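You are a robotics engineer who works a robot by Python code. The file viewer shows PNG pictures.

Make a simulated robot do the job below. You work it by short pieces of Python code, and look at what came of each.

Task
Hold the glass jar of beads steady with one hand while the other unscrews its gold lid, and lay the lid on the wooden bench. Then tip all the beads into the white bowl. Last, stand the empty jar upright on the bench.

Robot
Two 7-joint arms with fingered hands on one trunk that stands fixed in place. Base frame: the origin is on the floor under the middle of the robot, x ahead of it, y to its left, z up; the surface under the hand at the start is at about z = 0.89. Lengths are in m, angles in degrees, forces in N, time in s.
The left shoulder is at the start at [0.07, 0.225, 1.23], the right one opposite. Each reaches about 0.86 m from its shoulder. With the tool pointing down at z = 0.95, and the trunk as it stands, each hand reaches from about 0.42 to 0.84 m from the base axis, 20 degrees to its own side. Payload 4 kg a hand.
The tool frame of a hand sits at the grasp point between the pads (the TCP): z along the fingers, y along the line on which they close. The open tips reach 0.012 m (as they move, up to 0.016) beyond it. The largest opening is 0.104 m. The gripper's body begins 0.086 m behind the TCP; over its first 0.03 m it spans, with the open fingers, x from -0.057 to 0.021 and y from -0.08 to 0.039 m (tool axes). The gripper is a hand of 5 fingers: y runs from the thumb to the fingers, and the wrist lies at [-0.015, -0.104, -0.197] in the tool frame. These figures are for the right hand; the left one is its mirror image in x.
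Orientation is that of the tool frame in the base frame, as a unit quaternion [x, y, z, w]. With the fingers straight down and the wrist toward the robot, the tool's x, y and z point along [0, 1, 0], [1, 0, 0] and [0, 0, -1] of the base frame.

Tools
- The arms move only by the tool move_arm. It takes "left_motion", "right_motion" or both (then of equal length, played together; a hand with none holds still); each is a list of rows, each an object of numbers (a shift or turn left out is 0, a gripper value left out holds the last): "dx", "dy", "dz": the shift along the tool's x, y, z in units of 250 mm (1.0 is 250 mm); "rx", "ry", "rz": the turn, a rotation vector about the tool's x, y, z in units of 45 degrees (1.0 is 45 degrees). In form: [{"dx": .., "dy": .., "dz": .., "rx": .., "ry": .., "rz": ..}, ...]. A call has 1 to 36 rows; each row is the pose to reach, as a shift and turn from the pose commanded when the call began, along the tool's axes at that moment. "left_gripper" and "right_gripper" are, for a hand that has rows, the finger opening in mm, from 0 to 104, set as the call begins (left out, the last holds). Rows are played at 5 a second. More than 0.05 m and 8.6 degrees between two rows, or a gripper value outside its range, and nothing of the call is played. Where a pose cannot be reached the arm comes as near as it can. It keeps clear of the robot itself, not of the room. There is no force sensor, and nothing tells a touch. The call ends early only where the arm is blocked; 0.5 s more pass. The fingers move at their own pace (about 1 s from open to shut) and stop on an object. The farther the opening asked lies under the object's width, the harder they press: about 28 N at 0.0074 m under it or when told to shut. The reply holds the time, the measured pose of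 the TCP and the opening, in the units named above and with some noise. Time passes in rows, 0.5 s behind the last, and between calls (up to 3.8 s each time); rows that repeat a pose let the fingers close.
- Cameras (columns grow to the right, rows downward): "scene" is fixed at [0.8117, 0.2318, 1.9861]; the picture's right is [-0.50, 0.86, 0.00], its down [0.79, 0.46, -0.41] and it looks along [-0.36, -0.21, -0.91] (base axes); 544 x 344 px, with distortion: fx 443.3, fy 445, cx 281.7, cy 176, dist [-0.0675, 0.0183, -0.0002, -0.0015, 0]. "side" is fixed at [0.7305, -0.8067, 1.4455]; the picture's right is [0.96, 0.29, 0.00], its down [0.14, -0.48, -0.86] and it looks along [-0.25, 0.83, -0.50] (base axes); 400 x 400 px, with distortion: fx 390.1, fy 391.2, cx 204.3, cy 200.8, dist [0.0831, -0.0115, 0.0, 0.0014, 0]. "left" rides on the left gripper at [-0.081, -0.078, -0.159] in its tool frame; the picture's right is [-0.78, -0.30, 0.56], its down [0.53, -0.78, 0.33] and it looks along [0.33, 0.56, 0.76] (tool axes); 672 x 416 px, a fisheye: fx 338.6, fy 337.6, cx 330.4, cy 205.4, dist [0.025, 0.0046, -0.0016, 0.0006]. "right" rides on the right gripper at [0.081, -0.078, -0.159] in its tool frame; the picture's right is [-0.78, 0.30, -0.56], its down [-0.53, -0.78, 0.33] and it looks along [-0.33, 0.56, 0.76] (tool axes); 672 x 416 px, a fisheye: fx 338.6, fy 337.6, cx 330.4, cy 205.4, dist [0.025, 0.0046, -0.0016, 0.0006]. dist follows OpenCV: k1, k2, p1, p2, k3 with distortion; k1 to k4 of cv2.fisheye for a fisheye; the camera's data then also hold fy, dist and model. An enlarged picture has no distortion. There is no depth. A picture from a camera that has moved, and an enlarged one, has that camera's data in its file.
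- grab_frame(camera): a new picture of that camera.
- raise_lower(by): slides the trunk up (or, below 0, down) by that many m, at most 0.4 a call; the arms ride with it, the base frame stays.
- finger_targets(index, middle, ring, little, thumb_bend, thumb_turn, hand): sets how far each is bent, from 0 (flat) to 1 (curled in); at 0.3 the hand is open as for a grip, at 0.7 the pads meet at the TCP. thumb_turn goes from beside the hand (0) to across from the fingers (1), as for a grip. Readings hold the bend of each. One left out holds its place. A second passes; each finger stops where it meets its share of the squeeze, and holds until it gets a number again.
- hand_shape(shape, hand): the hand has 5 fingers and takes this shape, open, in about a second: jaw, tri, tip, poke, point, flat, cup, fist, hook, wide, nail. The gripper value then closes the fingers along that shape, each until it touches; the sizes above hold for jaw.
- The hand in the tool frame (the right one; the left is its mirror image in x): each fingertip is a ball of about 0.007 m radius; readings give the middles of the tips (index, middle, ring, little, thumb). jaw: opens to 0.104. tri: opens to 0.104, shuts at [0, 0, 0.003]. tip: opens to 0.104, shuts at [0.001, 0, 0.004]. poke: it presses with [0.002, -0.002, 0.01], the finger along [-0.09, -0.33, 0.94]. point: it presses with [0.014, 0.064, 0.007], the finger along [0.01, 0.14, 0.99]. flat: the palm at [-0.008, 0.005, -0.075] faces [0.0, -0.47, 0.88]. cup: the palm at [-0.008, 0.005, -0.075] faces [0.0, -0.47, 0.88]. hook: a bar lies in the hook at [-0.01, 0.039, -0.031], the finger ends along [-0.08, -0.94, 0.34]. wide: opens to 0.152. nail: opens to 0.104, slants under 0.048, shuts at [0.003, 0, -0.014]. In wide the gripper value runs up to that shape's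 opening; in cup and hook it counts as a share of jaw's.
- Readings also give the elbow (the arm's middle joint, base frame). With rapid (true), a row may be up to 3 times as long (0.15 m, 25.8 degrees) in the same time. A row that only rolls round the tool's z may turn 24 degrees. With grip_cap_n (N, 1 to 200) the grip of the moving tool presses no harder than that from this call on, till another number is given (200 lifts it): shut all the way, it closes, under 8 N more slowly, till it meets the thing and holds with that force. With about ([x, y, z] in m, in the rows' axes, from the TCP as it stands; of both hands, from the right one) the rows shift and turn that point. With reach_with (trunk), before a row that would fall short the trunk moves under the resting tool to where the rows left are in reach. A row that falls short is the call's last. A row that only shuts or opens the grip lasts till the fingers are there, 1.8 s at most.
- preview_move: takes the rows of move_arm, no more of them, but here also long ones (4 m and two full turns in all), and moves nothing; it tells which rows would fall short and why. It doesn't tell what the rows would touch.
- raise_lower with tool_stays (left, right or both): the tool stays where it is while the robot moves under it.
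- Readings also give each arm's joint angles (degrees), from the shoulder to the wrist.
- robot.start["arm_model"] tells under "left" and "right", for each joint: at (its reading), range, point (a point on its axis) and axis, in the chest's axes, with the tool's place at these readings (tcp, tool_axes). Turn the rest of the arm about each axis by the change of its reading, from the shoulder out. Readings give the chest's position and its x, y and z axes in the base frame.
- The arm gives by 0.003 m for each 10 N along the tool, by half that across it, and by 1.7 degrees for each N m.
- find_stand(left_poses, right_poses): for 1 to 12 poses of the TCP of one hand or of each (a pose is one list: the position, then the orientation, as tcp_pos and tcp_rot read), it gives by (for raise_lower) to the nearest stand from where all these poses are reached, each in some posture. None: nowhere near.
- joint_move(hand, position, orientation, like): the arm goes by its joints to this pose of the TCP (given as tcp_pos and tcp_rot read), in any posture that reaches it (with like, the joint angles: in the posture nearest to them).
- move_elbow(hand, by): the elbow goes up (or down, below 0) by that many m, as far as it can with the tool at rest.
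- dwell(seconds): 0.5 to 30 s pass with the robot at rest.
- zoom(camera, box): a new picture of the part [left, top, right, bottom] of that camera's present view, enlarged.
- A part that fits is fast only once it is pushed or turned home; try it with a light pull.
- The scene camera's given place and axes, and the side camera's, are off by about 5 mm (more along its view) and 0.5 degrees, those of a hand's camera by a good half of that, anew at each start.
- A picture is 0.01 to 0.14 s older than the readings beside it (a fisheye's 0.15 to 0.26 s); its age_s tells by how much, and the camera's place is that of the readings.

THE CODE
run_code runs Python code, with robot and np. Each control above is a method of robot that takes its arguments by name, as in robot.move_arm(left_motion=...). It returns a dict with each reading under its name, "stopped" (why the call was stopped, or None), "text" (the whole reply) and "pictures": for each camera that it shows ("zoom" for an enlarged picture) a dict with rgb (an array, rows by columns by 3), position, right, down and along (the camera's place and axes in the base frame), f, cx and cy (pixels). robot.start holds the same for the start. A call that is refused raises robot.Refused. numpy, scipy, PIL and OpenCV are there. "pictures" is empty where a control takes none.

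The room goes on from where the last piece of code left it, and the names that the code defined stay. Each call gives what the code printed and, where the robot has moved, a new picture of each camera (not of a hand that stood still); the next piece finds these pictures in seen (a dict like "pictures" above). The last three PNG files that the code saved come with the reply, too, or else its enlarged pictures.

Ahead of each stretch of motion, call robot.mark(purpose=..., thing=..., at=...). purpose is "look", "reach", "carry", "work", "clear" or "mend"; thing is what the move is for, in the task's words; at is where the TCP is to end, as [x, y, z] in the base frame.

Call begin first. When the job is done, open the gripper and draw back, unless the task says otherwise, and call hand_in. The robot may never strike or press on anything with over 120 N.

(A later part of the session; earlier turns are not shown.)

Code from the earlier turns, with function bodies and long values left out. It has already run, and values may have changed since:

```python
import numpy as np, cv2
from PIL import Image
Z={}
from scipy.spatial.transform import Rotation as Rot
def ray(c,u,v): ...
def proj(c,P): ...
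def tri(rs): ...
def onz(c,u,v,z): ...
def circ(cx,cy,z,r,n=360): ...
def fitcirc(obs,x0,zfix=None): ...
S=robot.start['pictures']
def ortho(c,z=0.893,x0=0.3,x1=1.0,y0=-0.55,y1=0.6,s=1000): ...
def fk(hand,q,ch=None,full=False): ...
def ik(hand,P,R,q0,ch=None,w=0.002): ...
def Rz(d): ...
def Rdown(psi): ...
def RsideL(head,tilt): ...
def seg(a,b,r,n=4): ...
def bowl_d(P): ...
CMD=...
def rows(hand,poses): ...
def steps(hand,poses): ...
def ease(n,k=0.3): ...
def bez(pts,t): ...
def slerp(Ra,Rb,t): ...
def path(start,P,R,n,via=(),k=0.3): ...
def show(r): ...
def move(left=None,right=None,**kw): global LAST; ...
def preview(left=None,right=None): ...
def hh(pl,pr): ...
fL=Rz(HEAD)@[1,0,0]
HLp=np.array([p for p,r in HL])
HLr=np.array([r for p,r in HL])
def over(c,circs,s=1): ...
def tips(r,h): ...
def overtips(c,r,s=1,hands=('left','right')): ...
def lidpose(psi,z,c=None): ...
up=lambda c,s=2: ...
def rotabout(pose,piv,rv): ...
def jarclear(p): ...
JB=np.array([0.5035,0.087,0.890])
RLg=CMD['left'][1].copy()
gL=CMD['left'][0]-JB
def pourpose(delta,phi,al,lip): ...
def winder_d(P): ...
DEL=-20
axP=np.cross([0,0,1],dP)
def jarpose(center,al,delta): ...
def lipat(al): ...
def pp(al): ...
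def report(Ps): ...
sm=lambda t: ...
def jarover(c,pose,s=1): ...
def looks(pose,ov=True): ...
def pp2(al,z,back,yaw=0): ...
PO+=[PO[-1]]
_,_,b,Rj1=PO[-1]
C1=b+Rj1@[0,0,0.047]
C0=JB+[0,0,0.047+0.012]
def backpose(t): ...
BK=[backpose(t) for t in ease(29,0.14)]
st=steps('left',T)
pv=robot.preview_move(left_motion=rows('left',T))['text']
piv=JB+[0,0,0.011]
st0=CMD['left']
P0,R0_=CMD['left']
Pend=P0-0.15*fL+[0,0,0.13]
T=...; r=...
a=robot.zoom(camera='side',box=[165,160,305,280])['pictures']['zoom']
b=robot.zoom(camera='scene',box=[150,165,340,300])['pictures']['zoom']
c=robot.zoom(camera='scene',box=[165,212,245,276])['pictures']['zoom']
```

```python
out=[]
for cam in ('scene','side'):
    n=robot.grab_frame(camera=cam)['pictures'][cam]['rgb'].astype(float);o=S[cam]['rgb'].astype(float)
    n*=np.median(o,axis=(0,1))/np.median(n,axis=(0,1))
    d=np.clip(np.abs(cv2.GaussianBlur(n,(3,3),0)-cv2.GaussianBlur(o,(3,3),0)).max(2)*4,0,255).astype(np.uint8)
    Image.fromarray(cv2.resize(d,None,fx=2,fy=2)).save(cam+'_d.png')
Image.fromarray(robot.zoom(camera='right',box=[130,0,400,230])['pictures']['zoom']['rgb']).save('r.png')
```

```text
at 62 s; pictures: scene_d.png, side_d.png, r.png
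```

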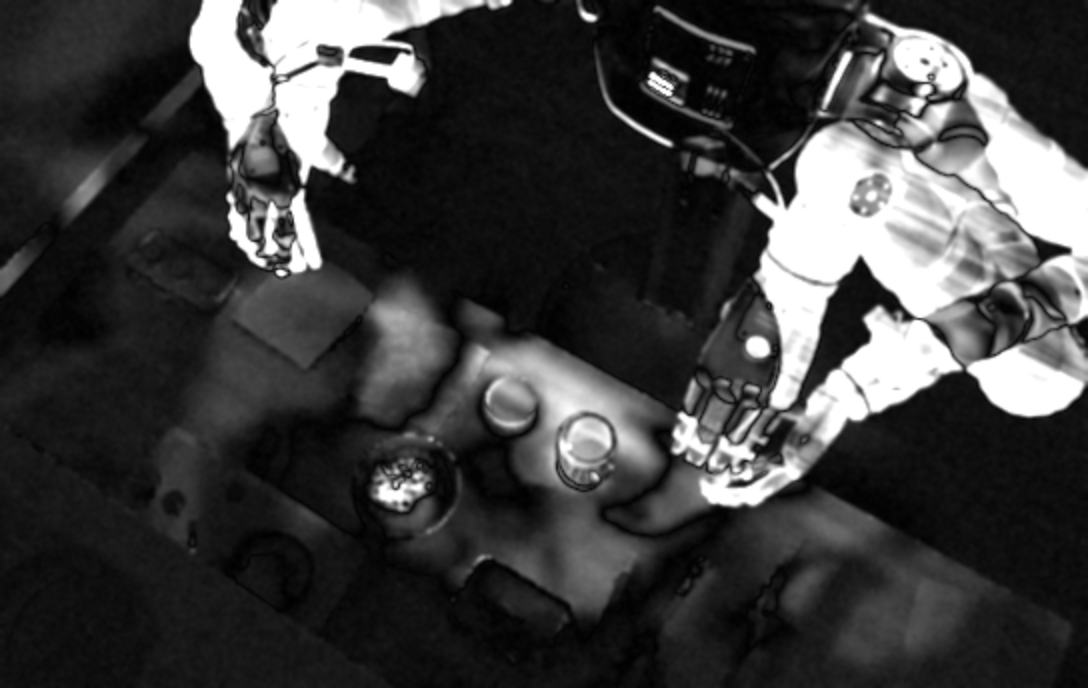

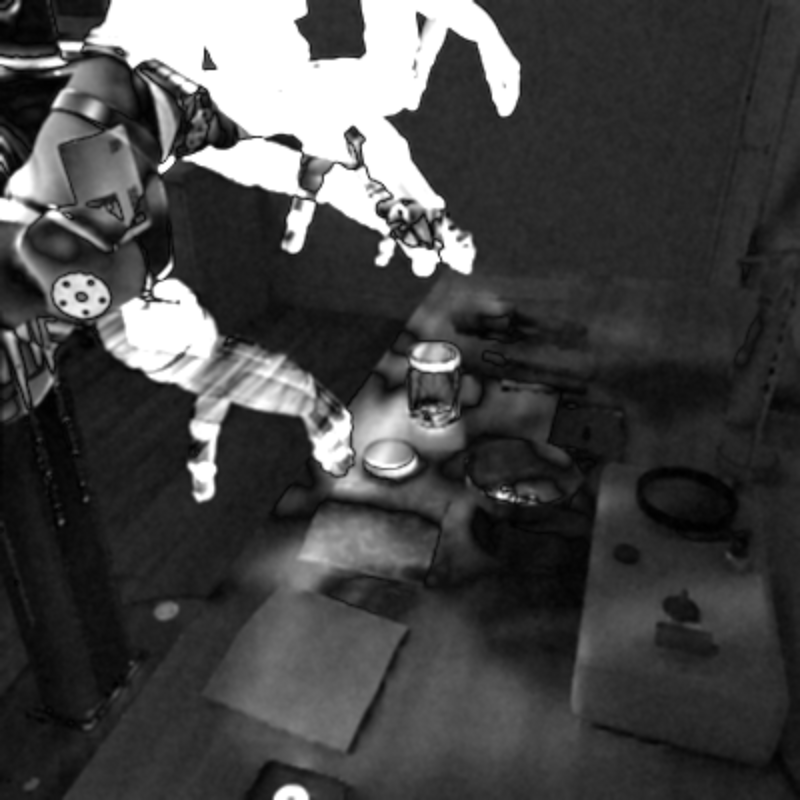

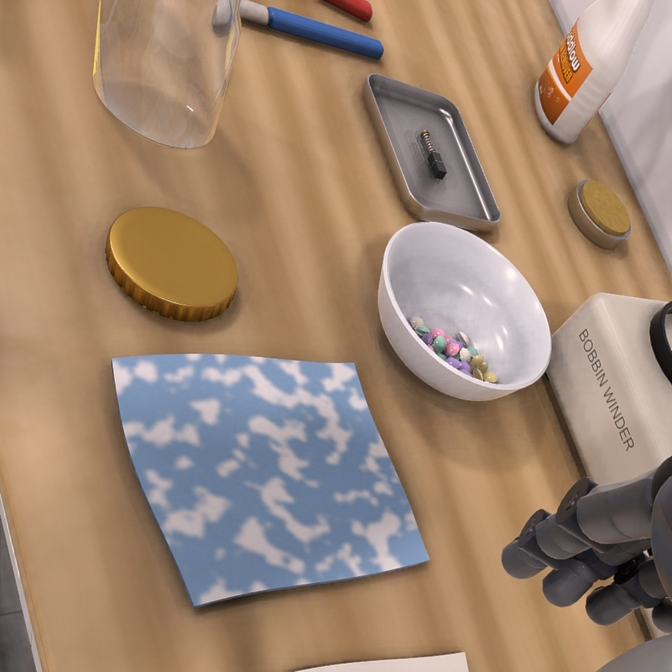

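Request:
hand_in()

```text
Handed in.
```

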